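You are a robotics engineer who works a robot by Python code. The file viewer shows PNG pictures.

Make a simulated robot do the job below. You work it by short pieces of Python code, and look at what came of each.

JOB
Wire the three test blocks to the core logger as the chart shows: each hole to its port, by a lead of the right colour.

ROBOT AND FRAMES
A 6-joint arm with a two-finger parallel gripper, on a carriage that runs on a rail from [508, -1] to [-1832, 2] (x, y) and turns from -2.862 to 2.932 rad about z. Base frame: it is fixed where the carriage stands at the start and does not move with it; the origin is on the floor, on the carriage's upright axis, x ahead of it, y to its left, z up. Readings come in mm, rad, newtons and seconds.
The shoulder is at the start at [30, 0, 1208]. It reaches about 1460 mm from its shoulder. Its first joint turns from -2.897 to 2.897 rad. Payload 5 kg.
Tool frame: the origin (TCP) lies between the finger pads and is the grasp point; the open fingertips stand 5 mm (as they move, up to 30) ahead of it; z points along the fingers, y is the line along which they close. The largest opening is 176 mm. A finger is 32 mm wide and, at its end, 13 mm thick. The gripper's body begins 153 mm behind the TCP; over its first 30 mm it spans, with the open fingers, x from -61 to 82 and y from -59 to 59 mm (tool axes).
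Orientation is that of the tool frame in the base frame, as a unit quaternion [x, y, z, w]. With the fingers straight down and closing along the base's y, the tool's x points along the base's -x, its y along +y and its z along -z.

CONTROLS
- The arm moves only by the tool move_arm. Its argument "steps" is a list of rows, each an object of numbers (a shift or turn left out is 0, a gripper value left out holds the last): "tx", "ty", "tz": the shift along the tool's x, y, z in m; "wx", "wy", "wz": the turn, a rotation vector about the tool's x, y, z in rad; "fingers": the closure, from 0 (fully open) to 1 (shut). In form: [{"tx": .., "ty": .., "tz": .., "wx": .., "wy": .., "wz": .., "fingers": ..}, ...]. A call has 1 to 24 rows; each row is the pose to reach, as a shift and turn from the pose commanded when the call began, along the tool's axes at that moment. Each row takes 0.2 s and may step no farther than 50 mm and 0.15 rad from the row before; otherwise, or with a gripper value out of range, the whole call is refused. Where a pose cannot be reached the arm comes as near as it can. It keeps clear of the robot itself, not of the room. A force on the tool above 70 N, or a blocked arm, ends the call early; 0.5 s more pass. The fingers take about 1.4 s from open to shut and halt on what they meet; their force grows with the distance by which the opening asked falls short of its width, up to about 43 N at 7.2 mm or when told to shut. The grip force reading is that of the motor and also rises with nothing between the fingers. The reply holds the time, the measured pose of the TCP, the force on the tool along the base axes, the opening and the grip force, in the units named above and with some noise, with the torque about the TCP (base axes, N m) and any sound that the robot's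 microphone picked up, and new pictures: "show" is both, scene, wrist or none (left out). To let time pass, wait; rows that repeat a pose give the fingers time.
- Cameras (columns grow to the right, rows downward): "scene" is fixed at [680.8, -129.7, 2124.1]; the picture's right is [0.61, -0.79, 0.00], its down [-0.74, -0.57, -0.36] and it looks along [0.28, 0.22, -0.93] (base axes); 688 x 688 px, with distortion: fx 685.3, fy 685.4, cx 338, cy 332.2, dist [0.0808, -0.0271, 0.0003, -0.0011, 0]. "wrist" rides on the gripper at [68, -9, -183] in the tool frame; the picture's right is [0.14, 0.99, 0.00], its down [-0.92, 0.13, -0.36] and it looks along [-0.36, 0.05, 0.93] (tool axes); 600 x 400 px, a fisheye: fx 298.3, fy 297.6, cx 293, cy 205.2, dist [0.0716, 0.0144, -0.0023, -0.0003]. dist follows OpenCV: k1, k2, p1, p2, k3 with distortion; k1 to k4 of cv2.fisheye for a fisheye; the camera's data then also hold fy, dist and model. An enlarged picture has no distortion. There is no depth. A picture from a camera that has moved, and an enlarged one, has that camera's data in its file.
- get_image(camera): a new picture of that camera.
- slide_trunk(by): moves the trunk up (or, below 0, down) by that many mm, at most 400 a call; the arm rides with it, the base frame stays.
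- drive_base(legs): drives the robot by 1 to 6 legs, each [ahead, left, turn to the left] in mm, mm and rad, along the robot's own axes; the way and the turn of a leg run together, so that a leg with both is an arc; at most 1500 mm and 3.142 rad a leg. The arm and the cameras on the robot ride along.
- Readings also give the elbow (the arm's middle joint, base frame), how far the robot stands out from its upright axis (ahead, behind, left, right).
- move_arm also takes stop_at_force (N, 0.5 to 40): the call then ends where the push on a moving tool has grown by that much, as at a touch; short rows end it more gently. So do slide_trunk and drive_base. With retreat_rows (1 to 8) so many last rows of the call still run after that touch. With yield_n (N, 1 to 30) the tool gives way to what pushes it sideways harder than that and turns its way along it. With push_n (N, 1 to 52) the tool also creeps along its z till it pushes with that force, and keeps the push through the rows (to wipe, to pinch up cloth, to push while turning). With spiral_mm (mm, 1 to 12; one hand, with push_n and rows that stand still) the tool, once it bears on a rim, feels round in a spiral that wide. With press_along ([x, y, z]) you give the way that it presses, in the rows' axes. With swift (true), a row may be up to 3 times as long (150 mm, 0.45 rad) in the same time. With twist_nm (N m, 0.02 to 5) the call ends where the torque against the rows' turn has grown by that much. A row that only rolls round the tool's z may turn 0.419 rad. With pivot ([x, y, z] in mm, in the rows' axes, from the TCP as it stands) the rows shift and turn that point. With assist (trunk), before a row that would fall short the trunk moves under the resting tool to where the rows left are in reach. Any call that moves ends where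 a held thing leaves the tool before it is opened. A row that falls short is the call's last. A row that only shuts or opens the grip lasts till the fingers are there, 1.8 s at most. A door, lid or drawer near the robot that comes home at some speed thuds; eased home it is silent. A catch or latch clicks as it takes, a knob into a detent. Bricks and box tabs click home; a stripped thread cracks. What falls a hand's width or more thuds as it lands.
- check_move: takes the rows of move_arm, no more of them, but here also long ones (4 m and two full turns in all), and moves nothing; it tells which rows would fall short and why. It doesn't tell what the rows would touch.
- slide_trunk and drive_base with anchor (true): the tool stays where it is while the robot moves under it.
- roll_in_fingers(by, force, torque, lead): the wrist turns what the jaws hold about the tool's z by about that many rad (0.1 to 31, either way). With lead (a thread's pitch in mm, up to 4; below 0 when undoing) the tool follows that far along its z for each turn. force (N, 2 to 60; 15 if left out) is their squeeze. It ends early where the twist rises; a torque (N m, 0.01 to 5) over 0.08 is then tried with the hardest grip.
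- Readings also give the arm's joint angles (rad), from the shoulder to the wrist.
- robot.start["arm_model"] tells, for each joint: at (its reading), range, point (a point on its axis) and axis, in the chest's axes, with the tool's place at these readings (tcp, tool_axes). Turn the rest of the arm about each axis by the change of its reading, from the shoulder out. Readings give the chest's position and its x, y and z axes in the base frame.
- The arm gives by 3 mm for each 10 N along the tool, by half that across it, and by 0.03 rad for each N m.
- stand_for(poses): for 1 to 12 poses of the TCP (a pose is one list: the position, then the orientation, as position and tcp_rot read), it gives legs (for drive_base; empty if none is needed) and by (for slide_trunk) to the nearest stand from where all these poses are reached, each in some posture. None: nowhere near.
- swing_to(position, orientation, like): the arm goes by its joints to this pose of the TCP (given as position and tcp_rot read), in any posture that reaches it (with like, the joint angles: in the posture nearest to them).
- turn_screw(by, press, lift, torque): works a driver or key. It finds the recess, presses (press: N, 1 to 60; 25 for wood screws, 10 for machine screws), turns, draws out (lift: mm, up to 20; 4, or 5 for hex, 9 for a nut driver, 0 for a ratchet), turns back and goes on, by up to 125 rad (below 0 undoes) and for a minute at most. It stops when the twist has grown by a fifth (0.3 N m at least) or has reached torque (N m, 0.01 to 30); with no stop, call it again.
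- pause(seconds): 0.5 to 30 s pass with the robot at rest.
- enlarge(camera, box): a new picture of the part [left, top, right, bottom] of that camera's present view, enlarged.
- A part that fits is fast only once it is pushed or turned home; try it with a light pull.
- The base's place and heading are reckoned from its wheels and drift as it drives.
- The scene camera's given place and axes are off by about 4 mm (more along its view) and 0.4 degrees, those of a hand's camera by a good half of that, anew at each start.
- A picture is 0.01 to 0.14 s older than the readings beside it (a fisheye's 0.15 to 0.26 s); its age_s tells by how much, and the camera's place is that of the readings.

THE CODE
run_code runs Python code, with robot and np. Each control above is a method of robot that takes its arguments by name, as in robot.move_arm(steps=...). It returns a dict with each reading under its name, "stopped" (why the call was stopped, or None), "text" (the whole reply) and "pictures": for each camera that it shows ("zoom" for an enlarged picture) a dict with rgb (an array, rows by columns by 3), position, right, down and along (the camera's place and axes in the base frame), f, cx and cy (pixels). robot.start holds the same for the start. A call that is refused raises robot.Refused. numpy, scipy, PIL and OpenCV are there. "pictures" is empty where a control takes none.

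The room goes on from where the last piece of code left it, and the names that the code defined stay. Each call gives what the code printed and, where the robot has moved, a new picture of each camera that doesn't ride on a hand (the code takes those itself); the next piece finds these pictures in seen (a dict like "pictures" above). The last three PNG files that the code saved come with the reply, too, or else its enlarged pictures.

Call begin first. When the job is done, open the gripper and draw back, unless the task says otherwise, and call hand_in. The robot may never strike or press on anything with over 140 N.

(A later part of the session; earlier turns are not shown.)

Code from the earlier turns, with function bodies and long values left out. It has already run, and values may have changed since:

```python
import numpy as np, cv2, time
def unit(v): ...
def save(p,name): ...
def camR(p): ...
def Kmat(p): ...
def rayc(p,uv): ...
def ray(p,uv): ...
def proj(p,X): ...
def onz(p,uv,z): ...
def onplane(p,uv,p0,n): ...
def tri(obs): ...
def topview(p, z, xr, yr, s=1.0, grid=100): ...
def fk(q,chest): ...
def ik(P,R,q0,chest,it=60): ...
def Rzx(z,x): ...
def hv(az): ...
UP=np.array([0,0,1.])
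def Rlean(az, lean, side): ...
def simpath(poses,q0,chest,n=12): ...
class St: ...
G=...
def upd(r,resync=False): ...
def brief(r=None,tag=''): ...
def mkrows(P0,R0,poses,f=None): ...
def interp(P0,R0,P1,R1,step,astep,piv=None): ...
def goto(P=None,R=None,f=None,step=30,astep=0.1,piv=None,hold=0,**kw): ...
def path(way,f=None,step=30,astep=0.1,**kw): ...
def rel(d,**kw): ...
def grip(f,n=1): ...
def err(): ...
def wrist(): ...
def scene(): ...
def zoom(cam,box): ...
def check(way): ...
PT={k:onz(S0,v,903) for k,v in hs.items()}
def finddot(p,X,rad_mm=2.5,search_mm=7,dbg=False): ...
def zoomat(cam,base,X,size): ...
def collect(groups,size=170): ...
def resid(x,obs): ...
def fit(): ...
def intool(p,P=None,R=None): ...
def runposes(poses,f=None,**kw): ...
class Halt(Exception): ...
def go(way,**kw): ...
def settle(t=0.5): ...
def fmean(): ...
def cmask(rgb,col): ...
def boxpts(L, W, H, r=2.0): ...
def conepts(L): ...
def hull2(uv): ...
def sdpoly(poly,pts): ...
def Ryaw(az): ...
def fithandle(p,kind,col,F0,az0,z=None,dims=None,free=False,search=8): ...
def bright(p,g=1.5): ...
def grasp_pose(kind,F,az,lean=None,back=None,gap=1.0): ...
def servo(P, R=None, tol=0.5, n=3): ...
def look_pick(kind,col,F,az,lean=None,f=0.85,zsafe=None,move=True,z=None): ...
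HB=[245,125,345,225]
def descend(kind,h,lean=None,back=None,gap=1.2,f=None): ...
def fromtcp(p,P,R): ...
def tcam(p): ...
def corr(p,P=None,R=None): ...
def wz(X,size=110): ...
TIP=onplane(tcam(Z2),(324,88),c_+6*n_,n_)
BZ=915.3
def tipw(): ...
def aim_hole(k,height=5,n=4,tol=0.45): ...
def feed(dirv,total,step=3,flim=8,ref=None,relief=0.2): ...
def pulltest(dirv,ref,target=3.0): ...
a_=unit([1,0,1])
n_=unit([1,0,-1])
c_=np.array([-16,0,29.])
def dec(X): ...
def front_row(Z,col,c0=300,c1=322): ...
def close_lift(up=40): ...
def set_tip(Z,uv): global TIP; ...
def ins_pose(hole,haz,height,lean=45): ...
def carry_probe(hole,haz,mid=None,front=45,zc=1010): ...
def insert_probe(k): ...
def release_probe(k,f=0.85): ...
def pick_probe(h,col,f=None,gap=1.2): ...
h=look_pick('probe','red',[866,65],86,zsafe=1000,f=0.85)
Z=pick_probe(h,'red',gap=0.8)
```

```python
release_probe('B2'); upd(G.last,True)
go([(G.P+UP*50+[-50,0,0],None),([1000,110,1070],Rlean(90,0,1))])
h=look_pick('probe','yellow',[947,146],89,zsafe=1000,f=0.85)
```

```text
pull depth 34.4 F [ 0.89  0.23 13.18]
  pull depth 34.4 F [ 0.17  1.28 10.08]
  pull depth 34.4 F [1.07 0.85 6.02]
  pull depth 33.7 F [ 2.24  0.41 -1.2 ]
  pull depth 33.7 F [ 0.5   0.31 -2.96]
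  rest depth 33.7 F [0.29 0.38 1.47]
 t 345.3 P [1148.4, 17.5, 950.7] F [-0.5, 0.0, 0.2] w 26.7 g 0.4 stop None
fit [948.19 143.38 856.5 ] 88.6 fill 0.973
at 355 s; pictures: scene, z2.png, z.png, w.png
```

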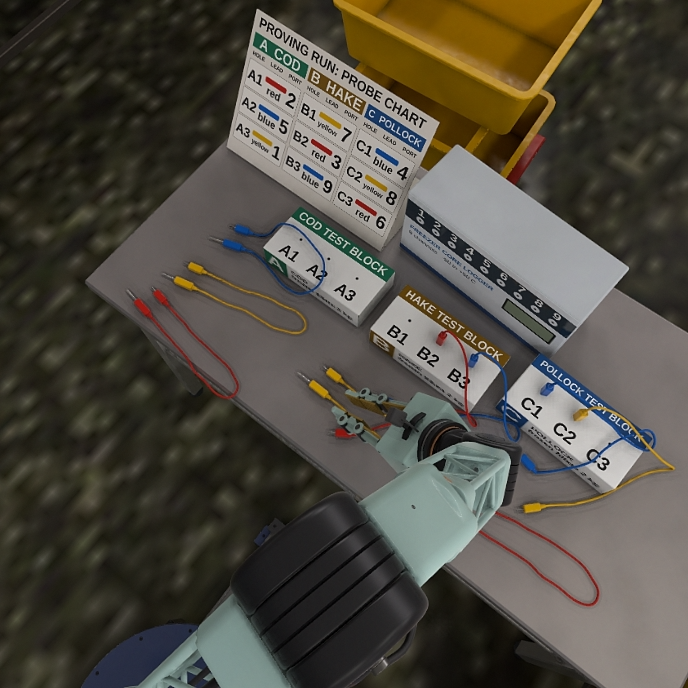

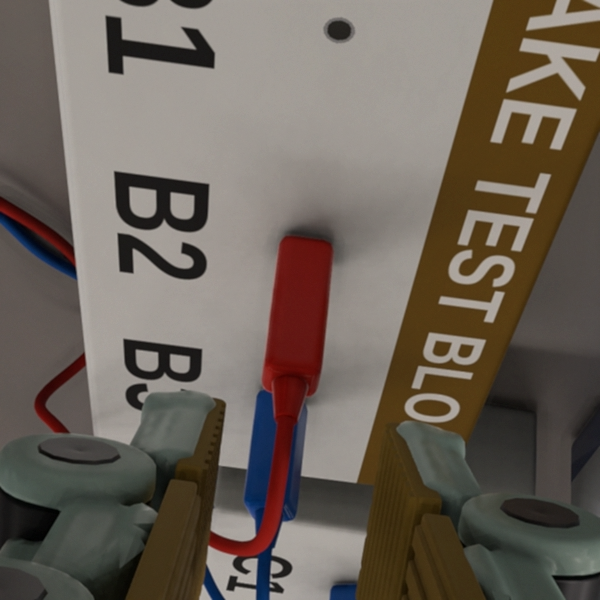

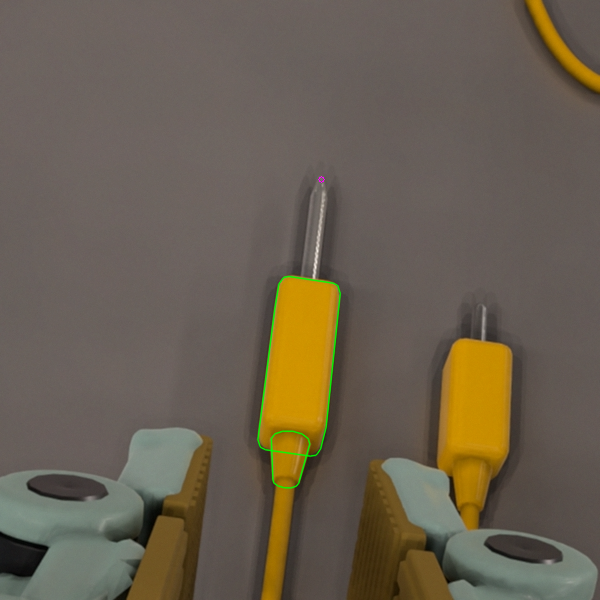

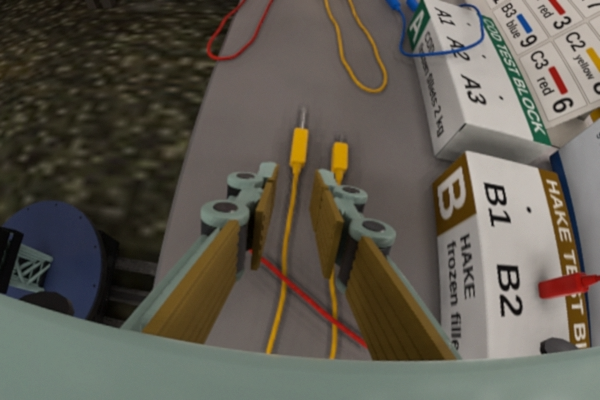

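```python
Z=pick_probe(h,'yellow',gap=0.8)
```

```text
at grasp, residual [ 1.79  0.4  -0.38] F [0.3, 1.2, 0.8]
front row 247
closed t 363.3 P [946.3, 109.4, 882.6] F [0.4, 0.5, -0.2] w 13.9 g 42.6 stop None
lifted t 364.6 P [946.4, 110.1, 920.2] F [-1.0, 0.3, -0.4] w 13.9 g 42.3 stop None
front row 266
at 365 s; pictures: scene, z.png
```

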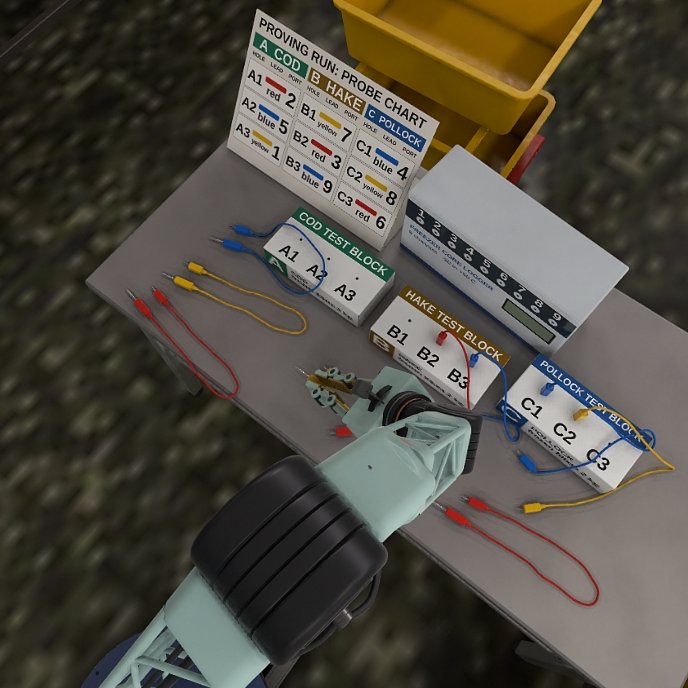

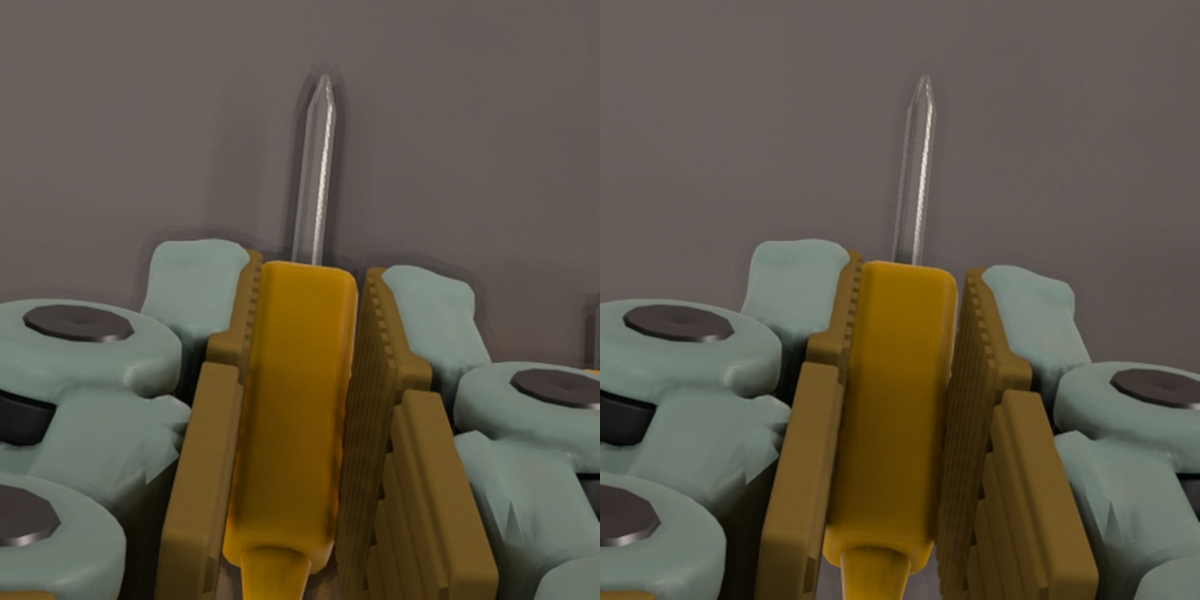

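```python
set_tip(Z,(326,74))
carry_probe('B1',-86); upd(G.last,True)
insert_probe('B1')
```

```text
TIP [31.65 -0.48 68.17] [61.4  -0.48  6.  ]
 t 372.1 P [1146.8, 85.4, 995.1] F [-0.6, -0.1, -0.2] w 13.9 g 43.1 stop None
 aim B1 [1147.9    60.32  915.3 ] e [ 0.17  0.96 -5.39]
 aim B1 [1147.7   58.4  915.3] e [-0.24 -1.87 -1.63]
 aim B1 [1147.38   59.    915.3 ] e [-0.16  0.42 -0.03]
  depth -0.3 off [ 0.76 -0.32  0.  ] F [-0.33 -0.15 -0.05]
  depth 4.0 off [ 0.56 -0.32  0.  ] F [-0.43  0.49  0.1 ]
  depth 7.1 off [-0.15  0.99  0.  ] F [-1.17  2.02  0.56]
  depth 12.1 off [0.74 0.35 0.  ] F [-1.43  2.55  1.33]
  depth 15.3 off [-0.15  0.16  0.  ] F [-0.84  1.06  1.78]
  depth 18.0 off [-0.15  0.66  0.  ] F [-0.86  0.13  1.66]
  depth 20.9 off [1.08 0.03 0.  ] F [-0.46 -0.05  6.54]
  depth 22.5 off [-0.31  1.04  0.  ] F [-0.19 -0.68  9.36]
  depth 24.6 off [0.79 0.91 0.  ] F [-0.53 -0.61  6.8 ]
  depth 27.7 off [-0.72  0.23  0.  ] F [-0.83 -0.98  7.1 ]
  depth 29.1 off [-0.02  0.67  0.  ] F [-0.72 -0.82  6.4 ]
  depth 30.7 off [1.19 1.28 0.  ] F [1.03 0.23 6.82]
   >> ['heard: snap']
  depth 33.2 off [1.96 0.44 0.  ] F [-2.18  1.29  6.46]
  depth 34.6 off [0.99 1.11 0.  ] F [-1.31 -0.6   8.13]
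  depth 34.7 off [1.   1.23 0.  ] F [ 0.82 -0.69 15.25]
at 394 s; pictures: scene, w.png, z.png, z2.png
```

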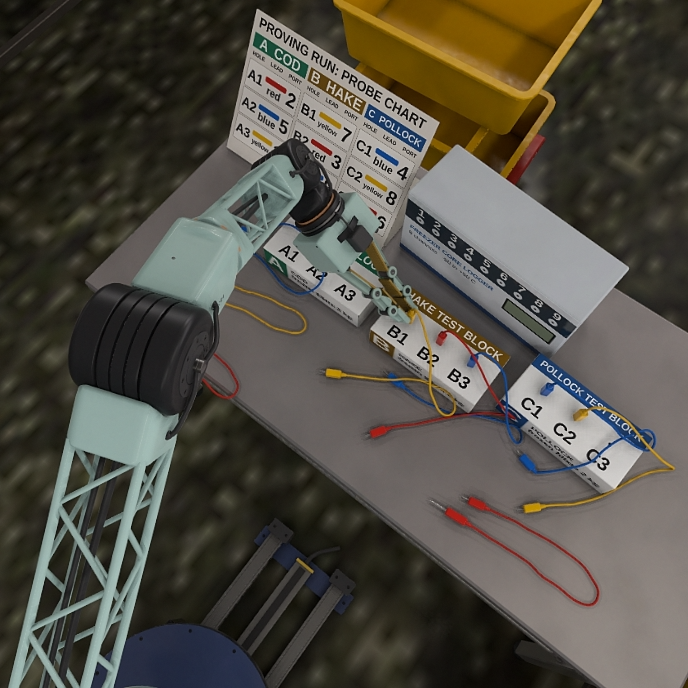

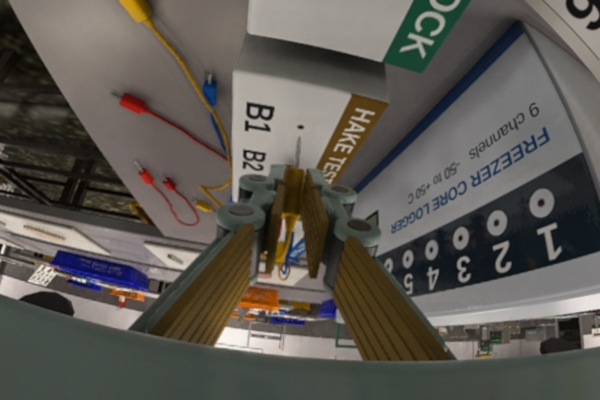

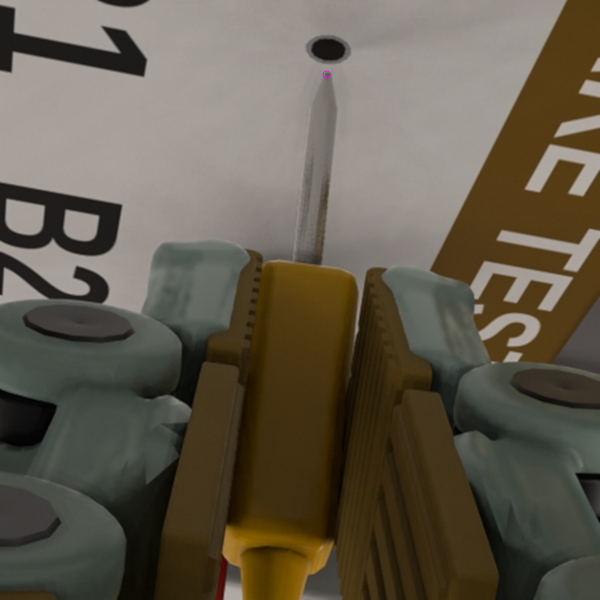

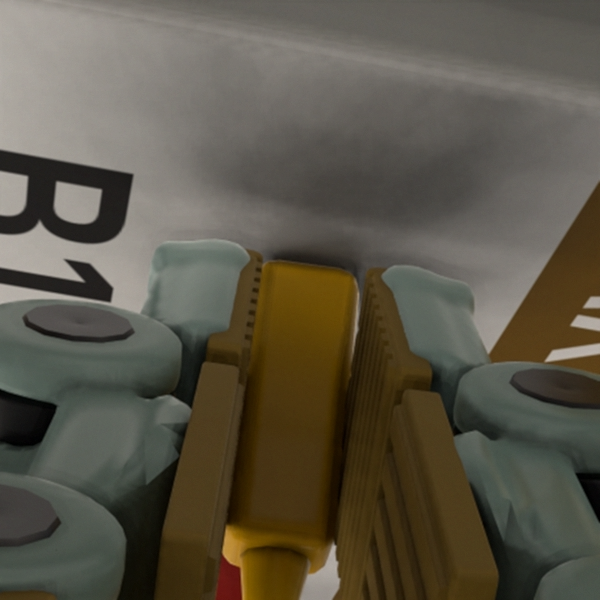

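```python
release_probe('B1'); upd(G.last,True)
go([(G.P+UP*40+[-70,20,0],None),([980,380,1060],Rlean(95,0,1))])
h=look_pick('probe','yellow',[953,500],100,zsafe=1000,f=0.85)
```

```text
pull depth 34.7 F [ 1.4  -0.7  10.55]
  pull depth 34.7 F [1.84 0.34 4.49]
  pull depth 34.7 F [2.25 1.15 0.56]
  pull depth 33.2 F [ 2.98  1.93 -1.53]
  pull depth 33.2 F [ 2.97  1.55 -2.01]
  pull depth 33.3 F [ 3.3   1.96 -4.12]
  rest depth 33.3 F [ 2.31  1.9  -0.35]
 t 401.7 P [1146.0, 84.8, 952.0] F [-0.6, -0.3, -0.1] w 26.7 g 0.2 stop None
fit [952.98 498.29 856.5 ] 102.3 fill 0.977
at 411 s; pictures: scene, z2.png, z.png, w.png
```

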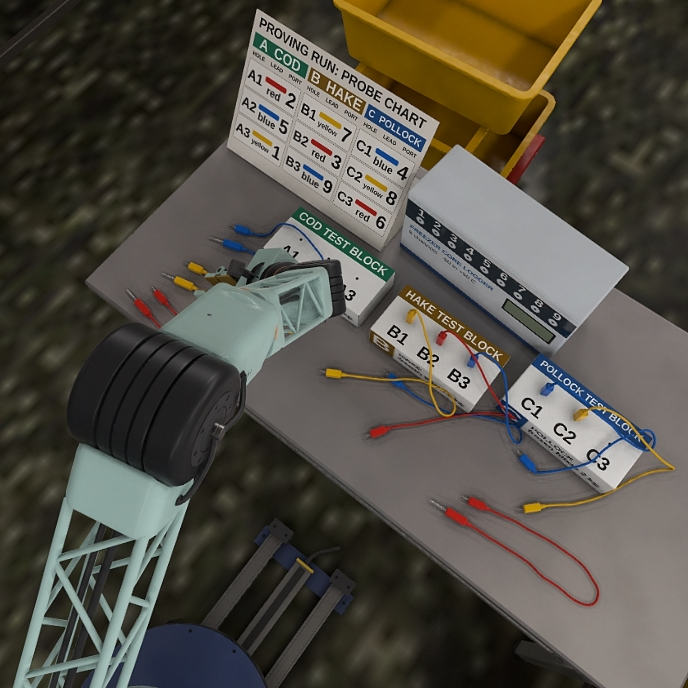

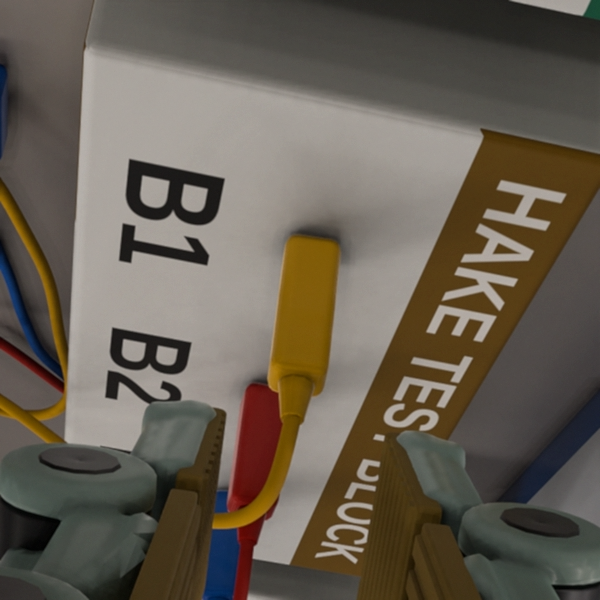

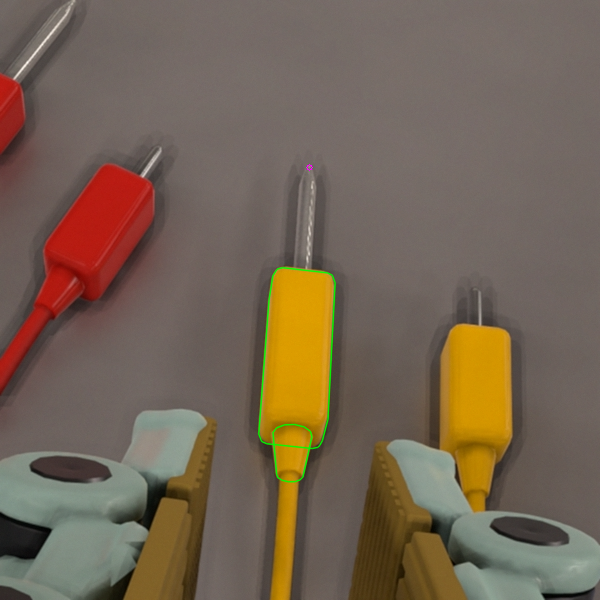

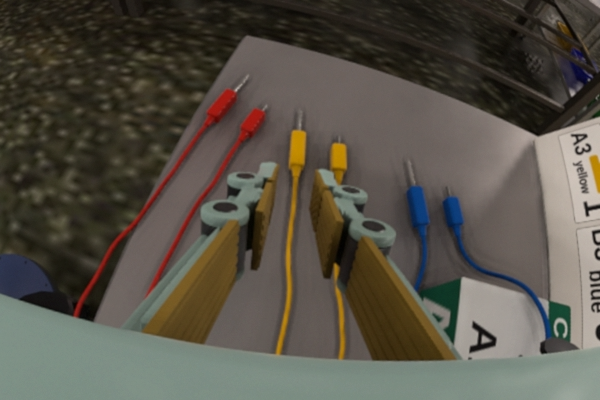

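```python
Z=pick_probe(h,'yellow',gap=0.8)
```

```text
at grasp, residual [ 0.23 -0.15  0.02] F [0.3, -0.1, 0.0]
front row 256
closed t 419.3 P [960.3, 461.8, 883.0] F [-0.3, -0.2, 0.6] w 13.8 g 42.2 stop None
lifted t 420.5 P [959.8, 463.5, 923.9] F [-0.5, 0.3, -0.2] w 13.8 g 42.7 stop None
front row 263
at 421 s; pictures: scene, z.png
```

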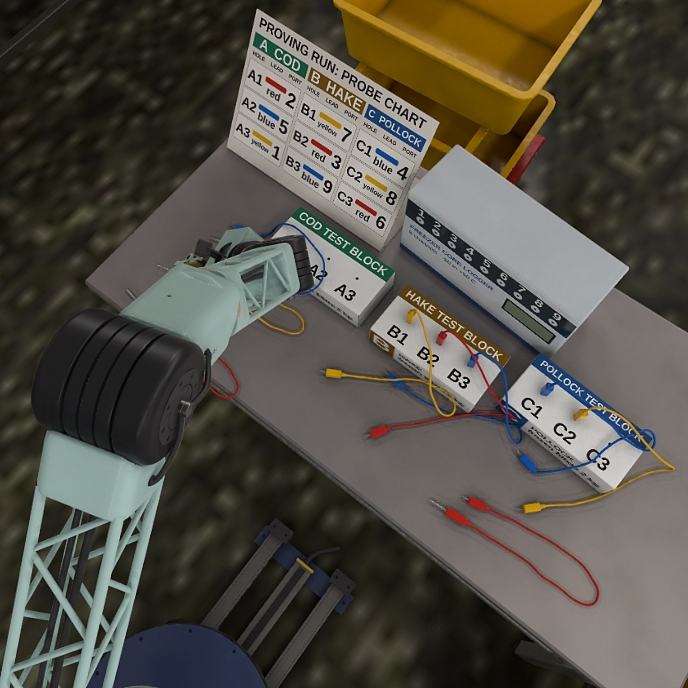

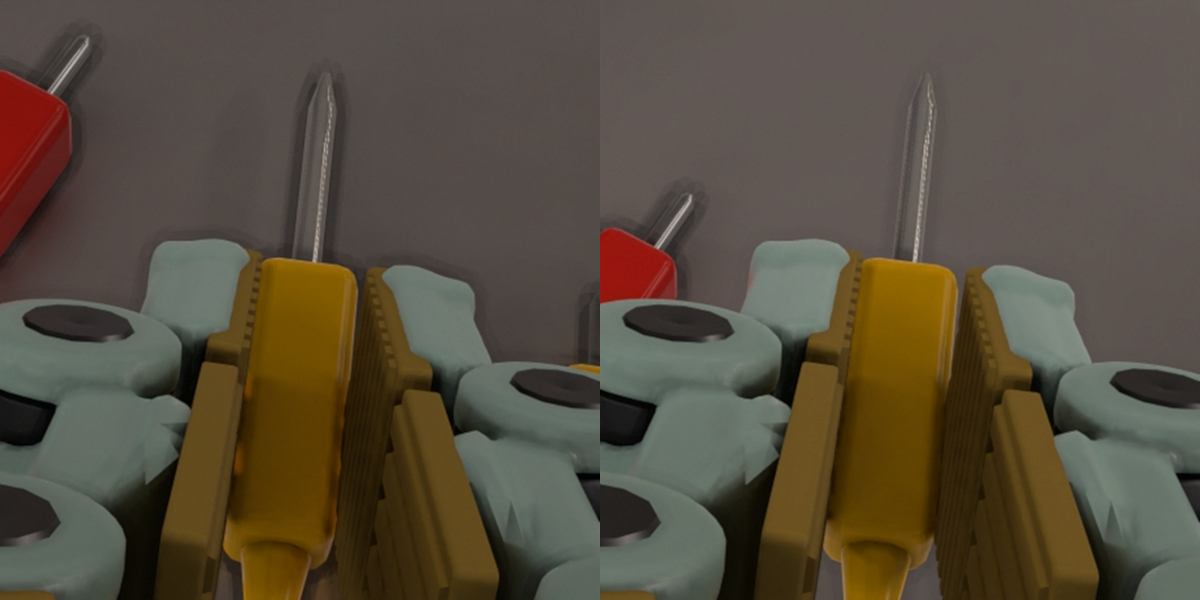

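```python
set_tip(Z,(327,71))
carry_probe('A3',-72); upd(G.last,True)
insert_probe('A3')
```

```text
TIP [31.97 -0.37 69.02] [62.22 -0.37  5.63]
 t 428.5 P [1150.4, 221.4, 995.5] F [0.2, -0.9, 0.7] w 13.8 g 42.7 stop None
 aim A3 [1158.37  192.46  915.3 ] e [-0.12 -4.04 -4.88]
 aim A3 [1157.06  191.8   915.3 ] e [-0.31 -0.47 -0.94]
  depth -1.5 off [0.91 0.47 0.  ] F [ 0.04  0.25 -0.3 ]
  depth 2.7 off [0.41 0.07 0.  ] F [0.   0.52 0.06]
  depth 4.4 off [0.78 0.49 0.  ] F [-1.74  1.78  1.44]
Traceback (most recent call last):
  File "code50", line 4, in <module>
    insert_probe('A3')
    ~~~~~~~~~~~~^^^^^^
Halt: not in the hole
at 434 s; pictures: scene, w.png, z.png, z2.png
```

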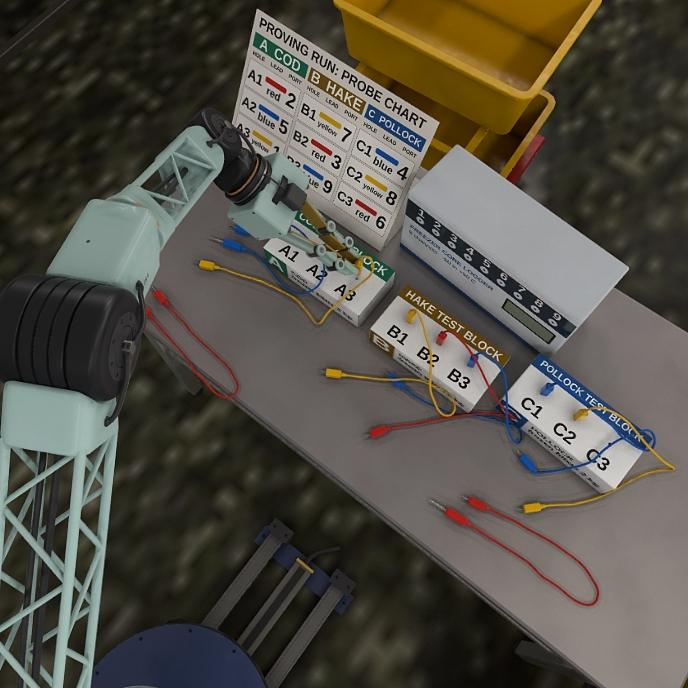

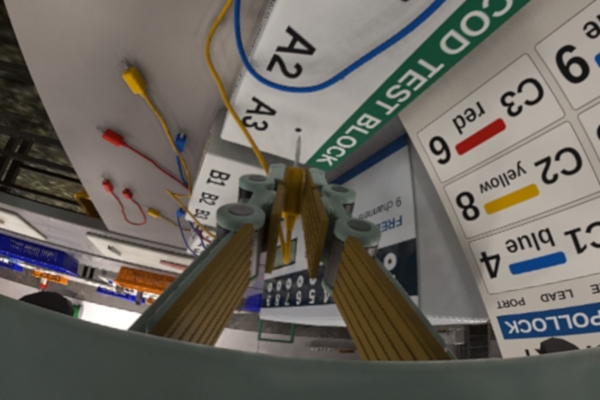

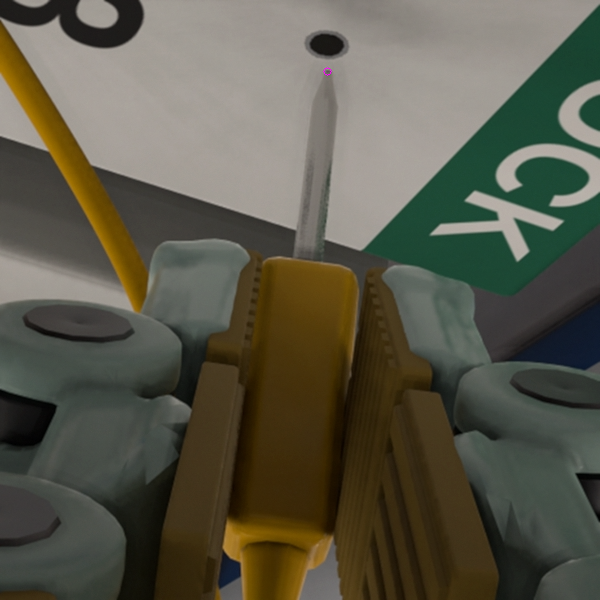

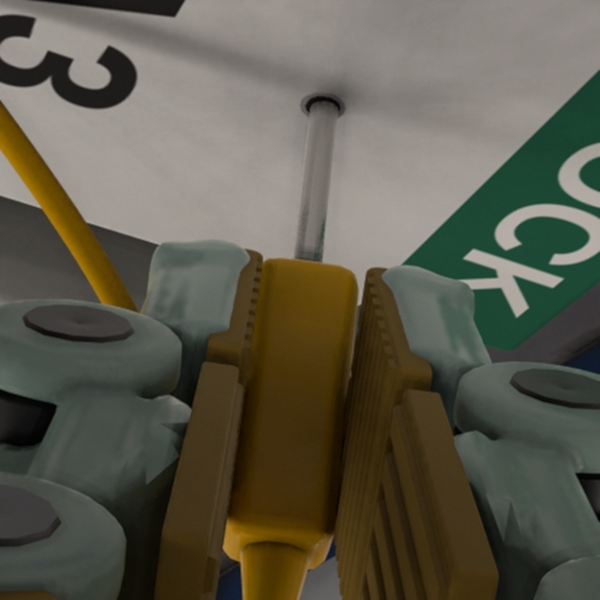

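```python
ref=PT['A3'].copy(); G.ref=ref
r=feed(-UP,16,step=4,flim=13,ref=ref)
r=feed(-UP,22,step=2,flim=14,ref=ref)
Z=zoom('wrist',HB); save(bright(Z,1.3),'z2.png')
```

```text
depth 8.4 off [1.18 0.99 0.  ] F [-2.3   1.96  0.38]
  depth 13.1 off [0.5  2.54 0.  ] F [-1.81  1.65  2.54]
  depth 17.3 off [0.06 0.98 0.  ] F [-1.22  1.14  2.22]
  depth 20.7 off [-0.61  1.7   0.  ] F [ 0.06 -0.57  5.59]
  depth 21.9 off [-0.54  1.37  0.  ] F [-0.04 -0.26  7.86]
  depth 23.7 off [0.03 0.93 0.  ] F [1.39 1.02 6.81]
  depth 26.4 off [1.03 1.47 0.  ] F [ 0.59 -0.4   7.04]
  depth 27.1 off [1.8  0.77 0.  ] F [-0.19  0.97  6.64]
  depth 29.7 off [0.92 1.16 0.  ] F [1.17 0.18 6.94]
  depth 31.1 off [-0.61  1.08  0.  ] F [0.57 1.39 7.1 ]
   >> ['heard: snap']
  depth 33.9 off [0.17 0.33 0.  ] F [-2.37  0.23  6.63]
  depth 34.1 off [0.29 0.12 0.  ] F [ 0.41 -0.67 11.1 ]
  depth 34.8 off [1.27 0.99 0.  ] F [-1.22  0.33 15.27]
at 451 s; pictures: scene, z2.png
```

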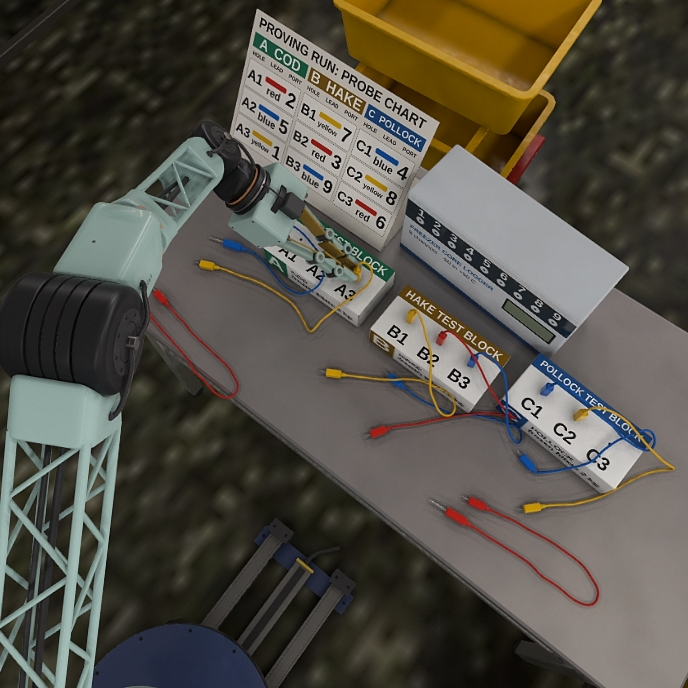

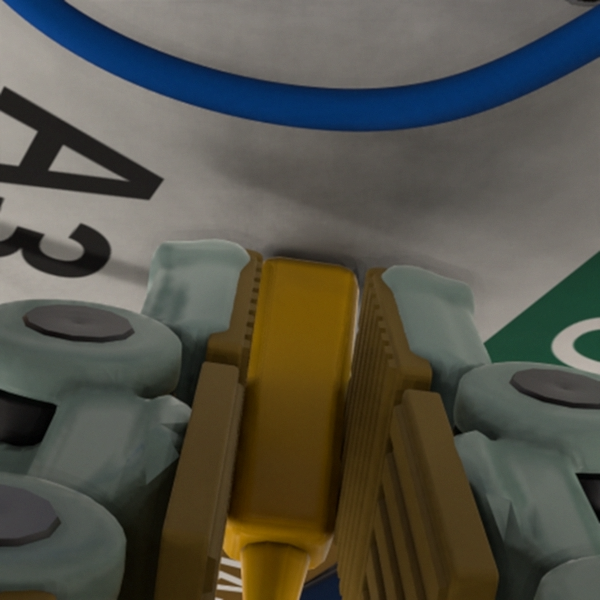

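```python
lib18=r'''
def set_lean(l):
    global a_,n_
    G.lean=l; r=np.radians(l); a_=np.array([np.cos(r),0,np.sin(r)]); n_=np.array([np.sin(r),0,-np.cos(r)])
def ins_pose(hole,haz,height):
    R=Rlean(haz,90-G.lean,-1); X=PT[hole].copy(); X[2]=BZ
    return X+UP*height-R@TIP,R
def insert_probe(k):
    aim_hole(k,height=4,n=4,tol=0.7)
    ref=PT[k].copy(); G.ref=ref
    r=feed(-UP,12,step=4,flim=5,ref=ref,relief=0.15)
    d=(ref-tipw())[2]
    if d<3: 
        save(bright(zoom('wrist',HB),1.1),'z2.png'); raise Halt('not in the hole')
    r=feed(-UP,16,step=4,flim=13,ref=ref)
    r=feed(-UP,22,step=2,flim=14,ref=ref)
    Z=zoom('wrist',HB); save(bright(Z,1.3),'z2.png')
'''
open('lib.py','a').write(lib18); exec(lib18); set_lean(45)
release_probe('A3'); upd(G.last,True)
go([(G.P+UP*40+[-30,40,0],None),([1080,440,1070],Rlean(105,0,1))])
F=np.array([1080,478]);az=107
P,R=grasp_pose('probe',F,az,40)
go([(P+UP*150-hv(az)*20,R),(P+UP*75-hv(az)*45,R)],f=0.85)
h=look_pick('probe','blue',F,az,lean=40,move=False)
```

```text
pull depth 34.8 F [ 0.61 -0.88 11.13]
  pull depth 34.7 F [-0.2   0.73  6.35]
  pull depth 34.7 F [0.92 0.07 1.81]
  pull depth 32.3 F [ 0.71 -0.17 -2.58]
  rest depth 32.2 F [-0.27 -0.12  2.12]
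 t 456.4 P [1150.0, 218.6, 951.5] F [0.2, 0.4, 0.3] w 26.7 g 0.0 stop None
fit [1077.82  478.13  856.5 ] 106.9 fill 0.959
at 465 s; pictures: scene, z2.png, z.png, w.png
```

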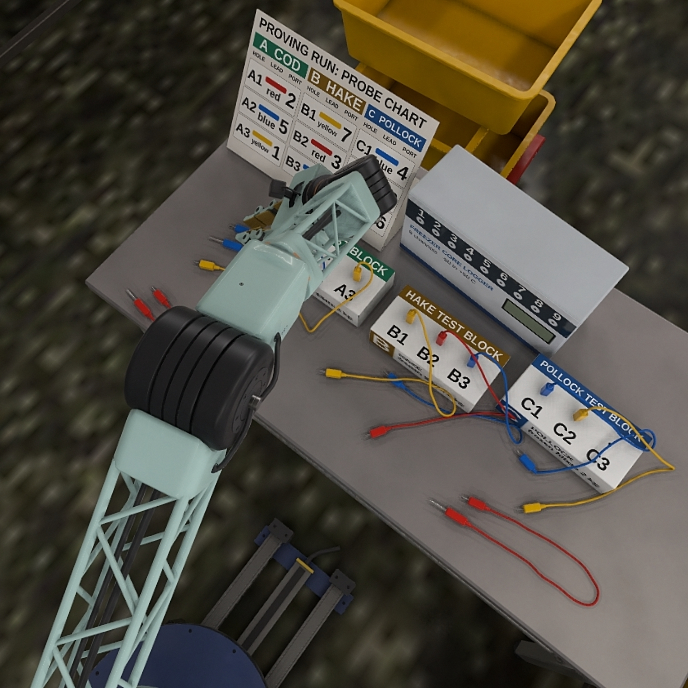

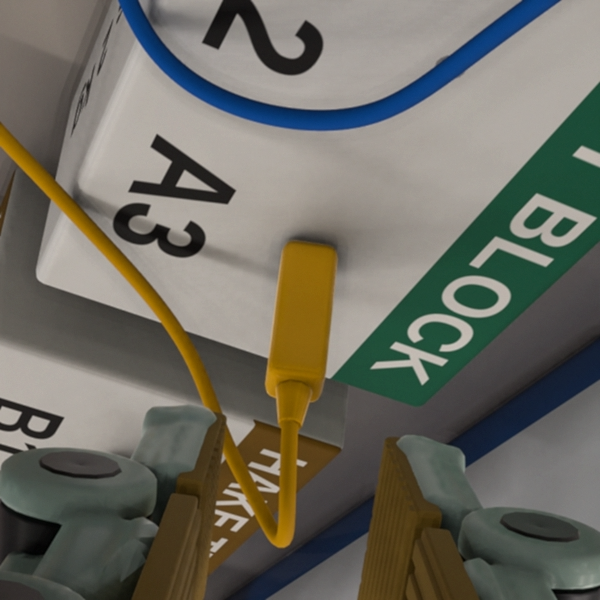

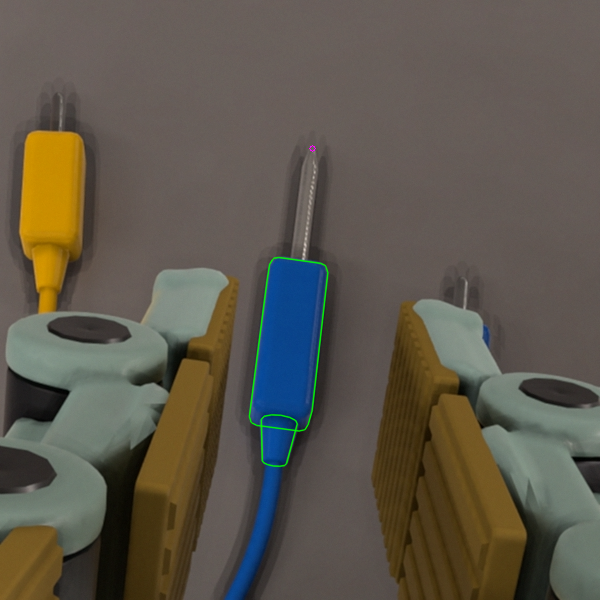

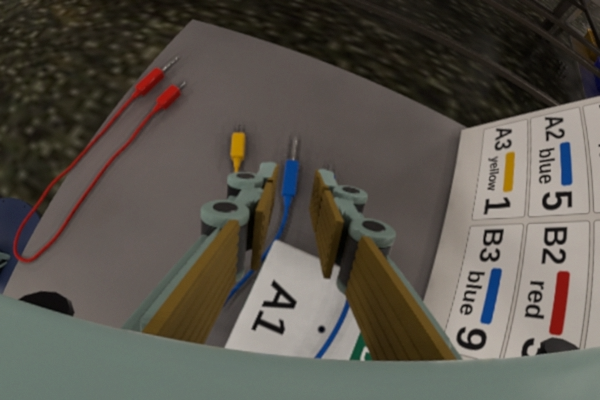

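```python
set_lean(40)
P,R=grasp_pose('probe',h['F'],h['az'],40,28.5,0.8)
r=path([(P+UP*55,R),(P+UP*20,R)],step=10,stop_at_force=5); brief()
if not r['stopped']:
    Z=descend('probe',h,lean=40,back=28.5,gap=0.8); print(front_row(Z,'blue'))
    q=tcam(Z)
    for l,bk in((45,28.3),(40,29.5)):
        set_lean(l); print(l,proj(q,c_+(bk-1)*a_+12*n_))
```

```text
t 469.0 P [1089.2, 445.4, 902.3] F [0.2, 0.2, -1.3] w 26.7 g 0.1 stop None
at grasp, residual [-0.36  0.55 -0.6 ] F [1.1, 0.2, 0.1]
253
45 [311.79 257.33]
40 [313.85 247.41]
at 474 s; pictures: scene, z.png
```

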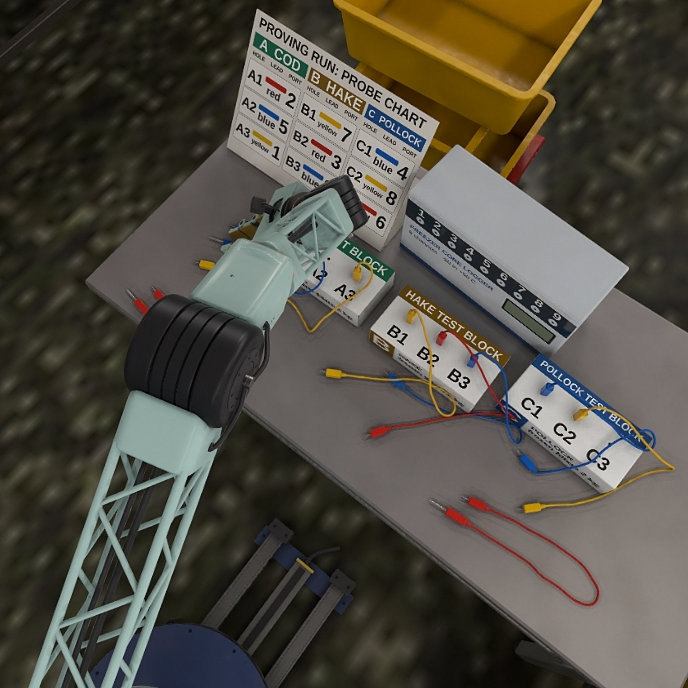

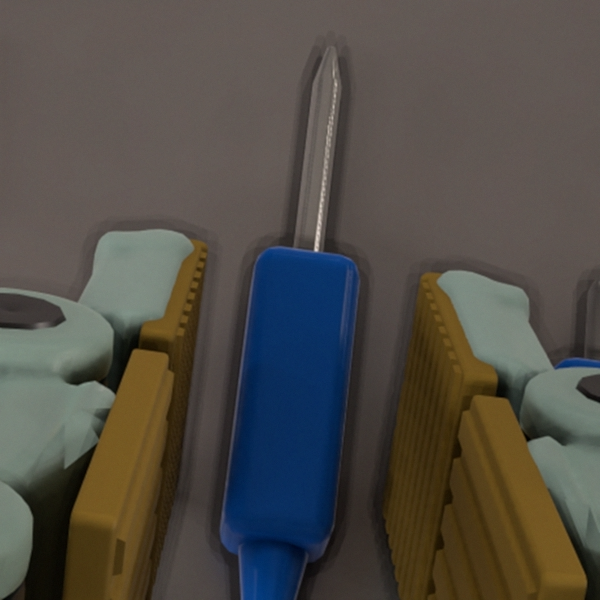

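```python
set_lean(40)
Z=close_lift(); Zh=Z
go([([1050,450,960],Rlean(107,30,1)),([930,420,975],Rlean(105,10,1))],step=15,astep=0.06); brief()
settle(); W=wrist(); save(W,'w.png')
```

```text
closed t 475.7 P [1087.9, 444.7, 884.1] F [0.2, -0.4, -0.4] w 14.1 g 42.5 stop None
lifted t 477.1 P [1089.2, 444.0, 923.9] F [-0.3, 0.9, 0.4] w 14.1 g 42.8 stop None
 t 480.7 P [931.5, 419.2, 974.4] F [-0.1, -0.3, -0.4] w 14.1 g 42.3 stop None
at 481 s; pictures: scene, z.png, w.png
```

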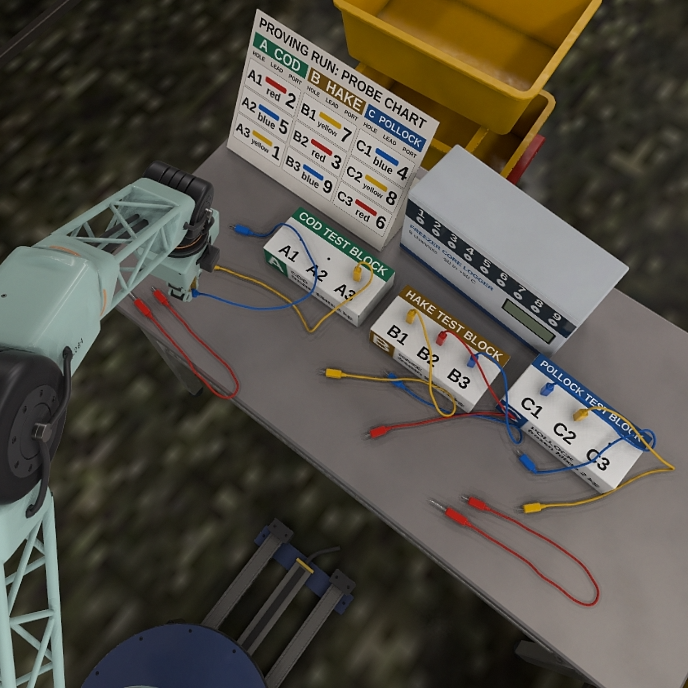

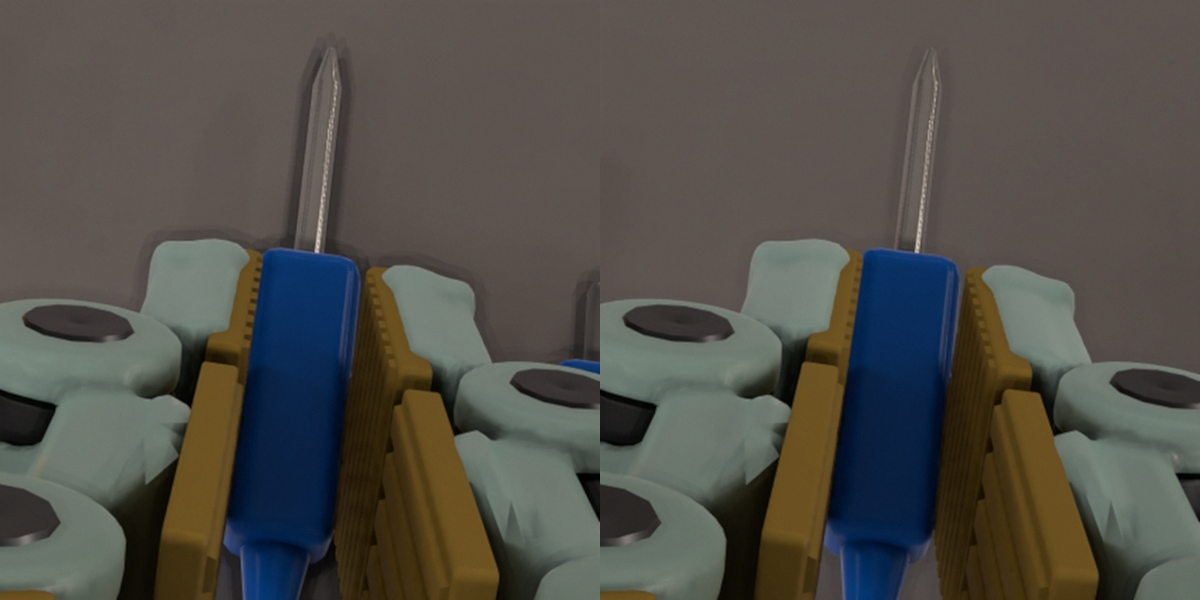

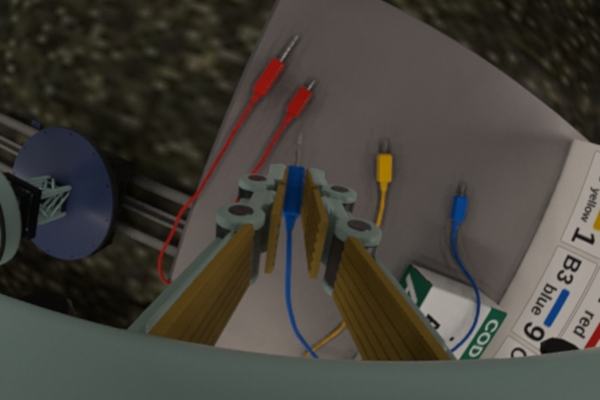

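```python
set_tip(Zh,(332,47))
go([([800,470,970],Rlean(130,5,1))],step=15,astep=0.06); brief()
settle(); Zs=zoom('scene',[170,170,400,400]); save(bright(Zs,1.2),'s.png')
```

```text
TIP [35.8  -0.28 65.69] [63.27 -0.28  5.19]
 t 483.5 P [800.6, 471.1, 970.8] F [0.1, 0.3, 0.5] w 14.1 g 42.4 stop None
at 484 s; pictures: scene, s.png
```

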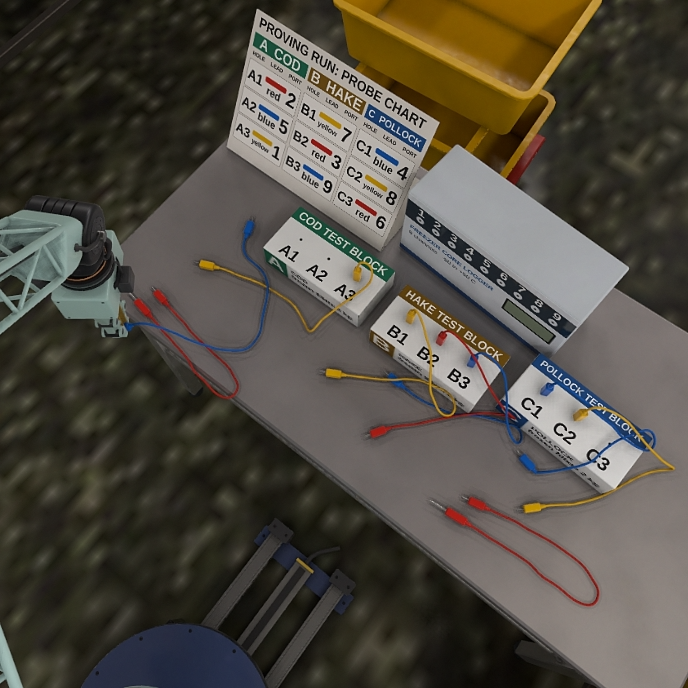

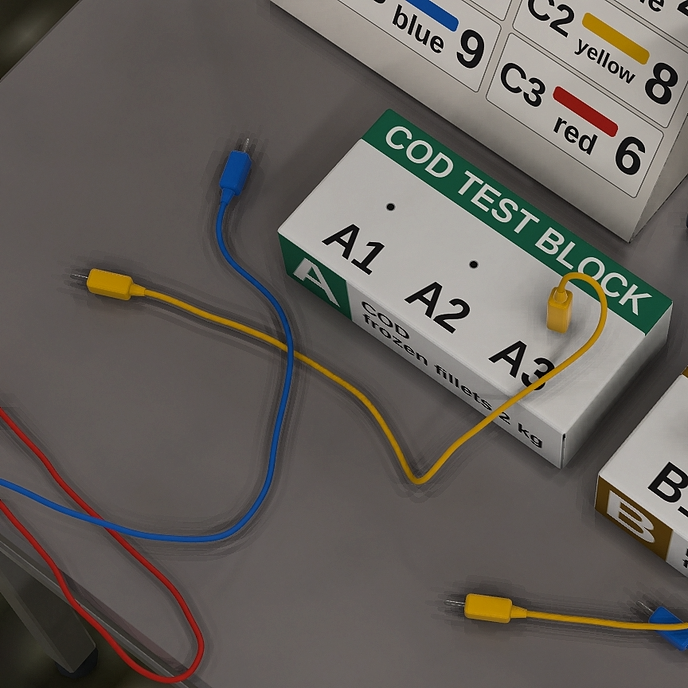

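```python
P,R=ins_pose('A2',-72,10)
go([([880,370,1010],Rlean(110,0,1)),([1010,270,1025],Rlean(-75,45,-1)),(P+[-50,0,20],R),(P+UP*8,R),(P,R)],step=18,astep=0.07); settle(); brief(); upd(G.last,True)
W=wrist(); save(W,'w.png')
aim_hole('A2',n=1)
```

```text
t 491.6 P [1151.1, 290.7, 993.7] F [0.1, 0.3, -0.4] w 14.1 g 42.1 stop None
Traceback (most recent call last):
  File "code56", line 5, in <module>
    aim_hole('A2',n=1)
    ~~~~~~~~^^^^^^^^^^
Halt: hole not seen
at 492 s; pictures: scene, w.png, z.png
```

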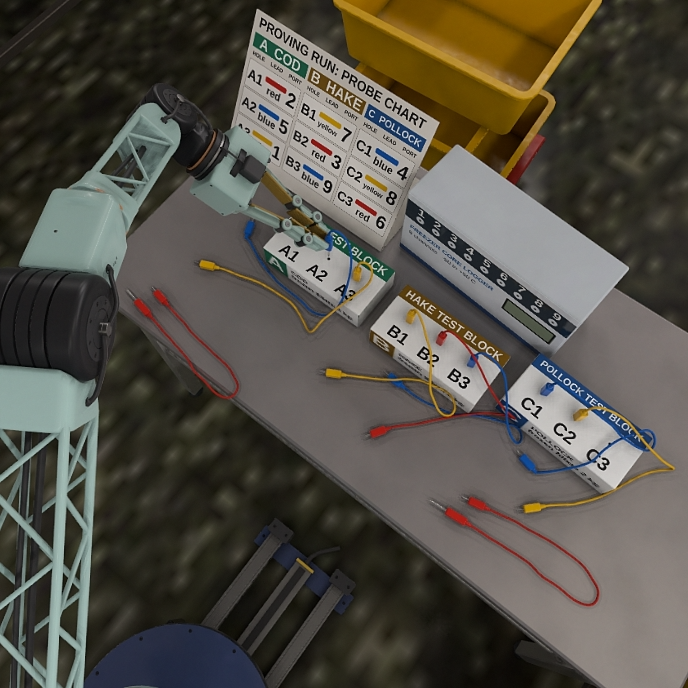

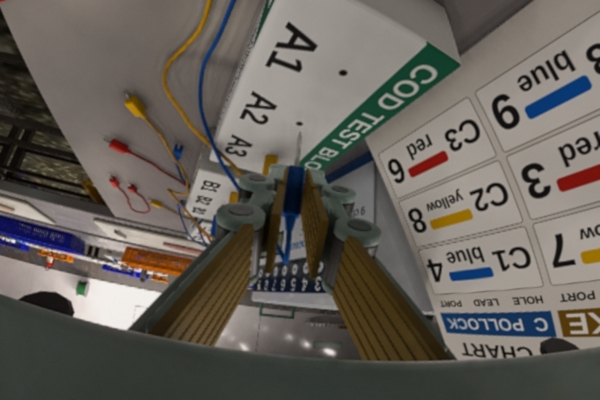

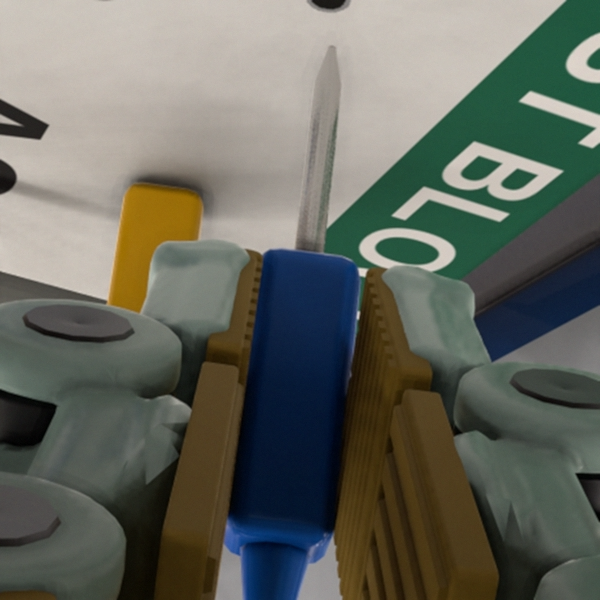

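```python
lib19=r'''
HB2=[245,105,345,205]
def aim_hole(k,height=5,n=4,tol=0.45):
    for i in range(n):
        settle(); Z=corr(zoom('wrist',HB2)); X=PT[k].copy(); X[2]=BZ
        d=finddot(Z,X,search_mm=6)
        if d is None: save(bright(Z),'z.png'); raise Halt('hole not seen')
        H=onz(Z,d,BZ); PT[k]=H; e=H+UP*height-tipw(); print(' aim',k,H,'e',e)
        if np.linalg.norm(e[:2])<tol and abs(e[2])<1.5: break
        if i==n-1: break
        r=goto(G.P+e*0.85,hold=1)
    im=bright(Z,1.1); u=proj(Z,tipw()); cv2.circle(im,(int(round(u[0])),int(round(u[1]))),4,(255,0,255),1); save(im,'z.png')
    return e
def imshift(A,B,box=(0,0,600,220)):
    l,t,r,b=box
    f=lambda Z:(lambda g:(g-cv2.GaussianBlur(g,(0,0),8))/cv2.GaussianBlur(g,(0,0),30))(Z['rgb'][t:b,l:r].astype(np.float32).mean(2)+1)
    a,c=f(A),f(B); m=25
    res=cv2.matchTemplate(c,a[m:-m,m:-m],cv2.TM_CCOEFF_NORMED); _,v,_,loc=cv2.minMaxLoc(res)
    return loc[0]-m,loc[1]-m,round(v,2)
def pulltest(dirv,ref,target=3.0,push=9):
    dirv=unit(dirv); settle(); A=zoom('wrist',HB); d0=(tipw()-ref)@dirv
    for i in range(9):
        Fa=fmean()@dirv
        if Fa>target*0.75: break
        if d0-(tipw()-ref)@dirv>3.2: print('  pull: it comes out!'); return False
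        goto(G.P-dirv*np.clip((target-Fa)*0.25,0.4,2.0),hold=3)
    B=zoom('wrist',HB)
    print('  pull depth %.1f->%.1f'%(d0,(tipw()-ref)@dirv),'F',fmean(),'picture shift px',imshift(A,B))
    for i in range(6):
        Fa=-fmean()@dirv
        if Fa>push*0.8: break
        goto(G.P+dirv*np.clip((push-Fa)*0.3,0.6,3.0),hold=3)
    B=zoom('wrist',HB); print('  pushed',fmean(),imshift(A,B))
    goto(G.P+dirv*(fmean()@dirv+2)*0.33,hold=3); print('  rest depth %.1f'%((tipw()-ref)@dirv),'F',fmean())
    return True
'''
open('lib.py','a').write(lib19); exec(lib19)
insert_probe('A2')
```

```text
aim A2 [1158.03  263.39  915.3 ] e [-0.94 -1.47 -4.64]
 aim A2 [1159.31  261.2   915.3 ] e [ 0.44 -2.16 -1.54]
 aim A2 [1158.87  260.82  915.3 ] e [ 0.5  -0.45 -0.34]
  depth -0.9 off [-0.6   0.25  0.  ] F [-0.02  0.19  0.13]
  depth 4.9 off [-1.86  1.05  0.  ] F [-1.01  2.72  1.58]
  depth 8.5 off [-1.77  2.29  0.  ] F [-0.71  3.23  0.6 ]
  depth 12.8 off [-0.62  2.3   0.  ] F [0.21 1.3  1.8 ]
  depth 15.9 off [-1.3   2.09  0.  ] F [ 0.33 -0.39  1.76]
  depth 20.2 off [-1.58  2.14  0.  ] F [-0.12  0.28  4.62]
  depth 22.2 off [-0.9   1.98  0.  ] F [ 0.66 -0.51  8.65]
  depth 22.9 off [-1.2   1.28  0.  ] F [ 0.75 -1.2   6.99]
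  depth 24.4 off [-0.68  2.78  0.  ] F [-0.74  0.61  7.07]
  depth 27.0 off [-0.76  2.72  0.  ] F [-0.43  1.52  6.41]
  depth 29.0 off [-1.08  1.94  0.  ] F [-1.9   0.9   6.98]
  depth 31.2 off [-1.04  1.4   0.  ] F [1.11 0.51 6.6 ]
   >> ['heard: snap']
  depth 31.7 off [-0.95  2.16  0.  ] F [ 0.19 -0.86  6.66]
  depth 33.2 off [-0.88  3.44  0.  ] F [-0.71 -0.53 11.45]
  depth 33.3 off [-0.98  3.43  0.  ] F [-1.44 -0.99 16.81]
at 514 s; pictures: scene, z.png, z2.png
```

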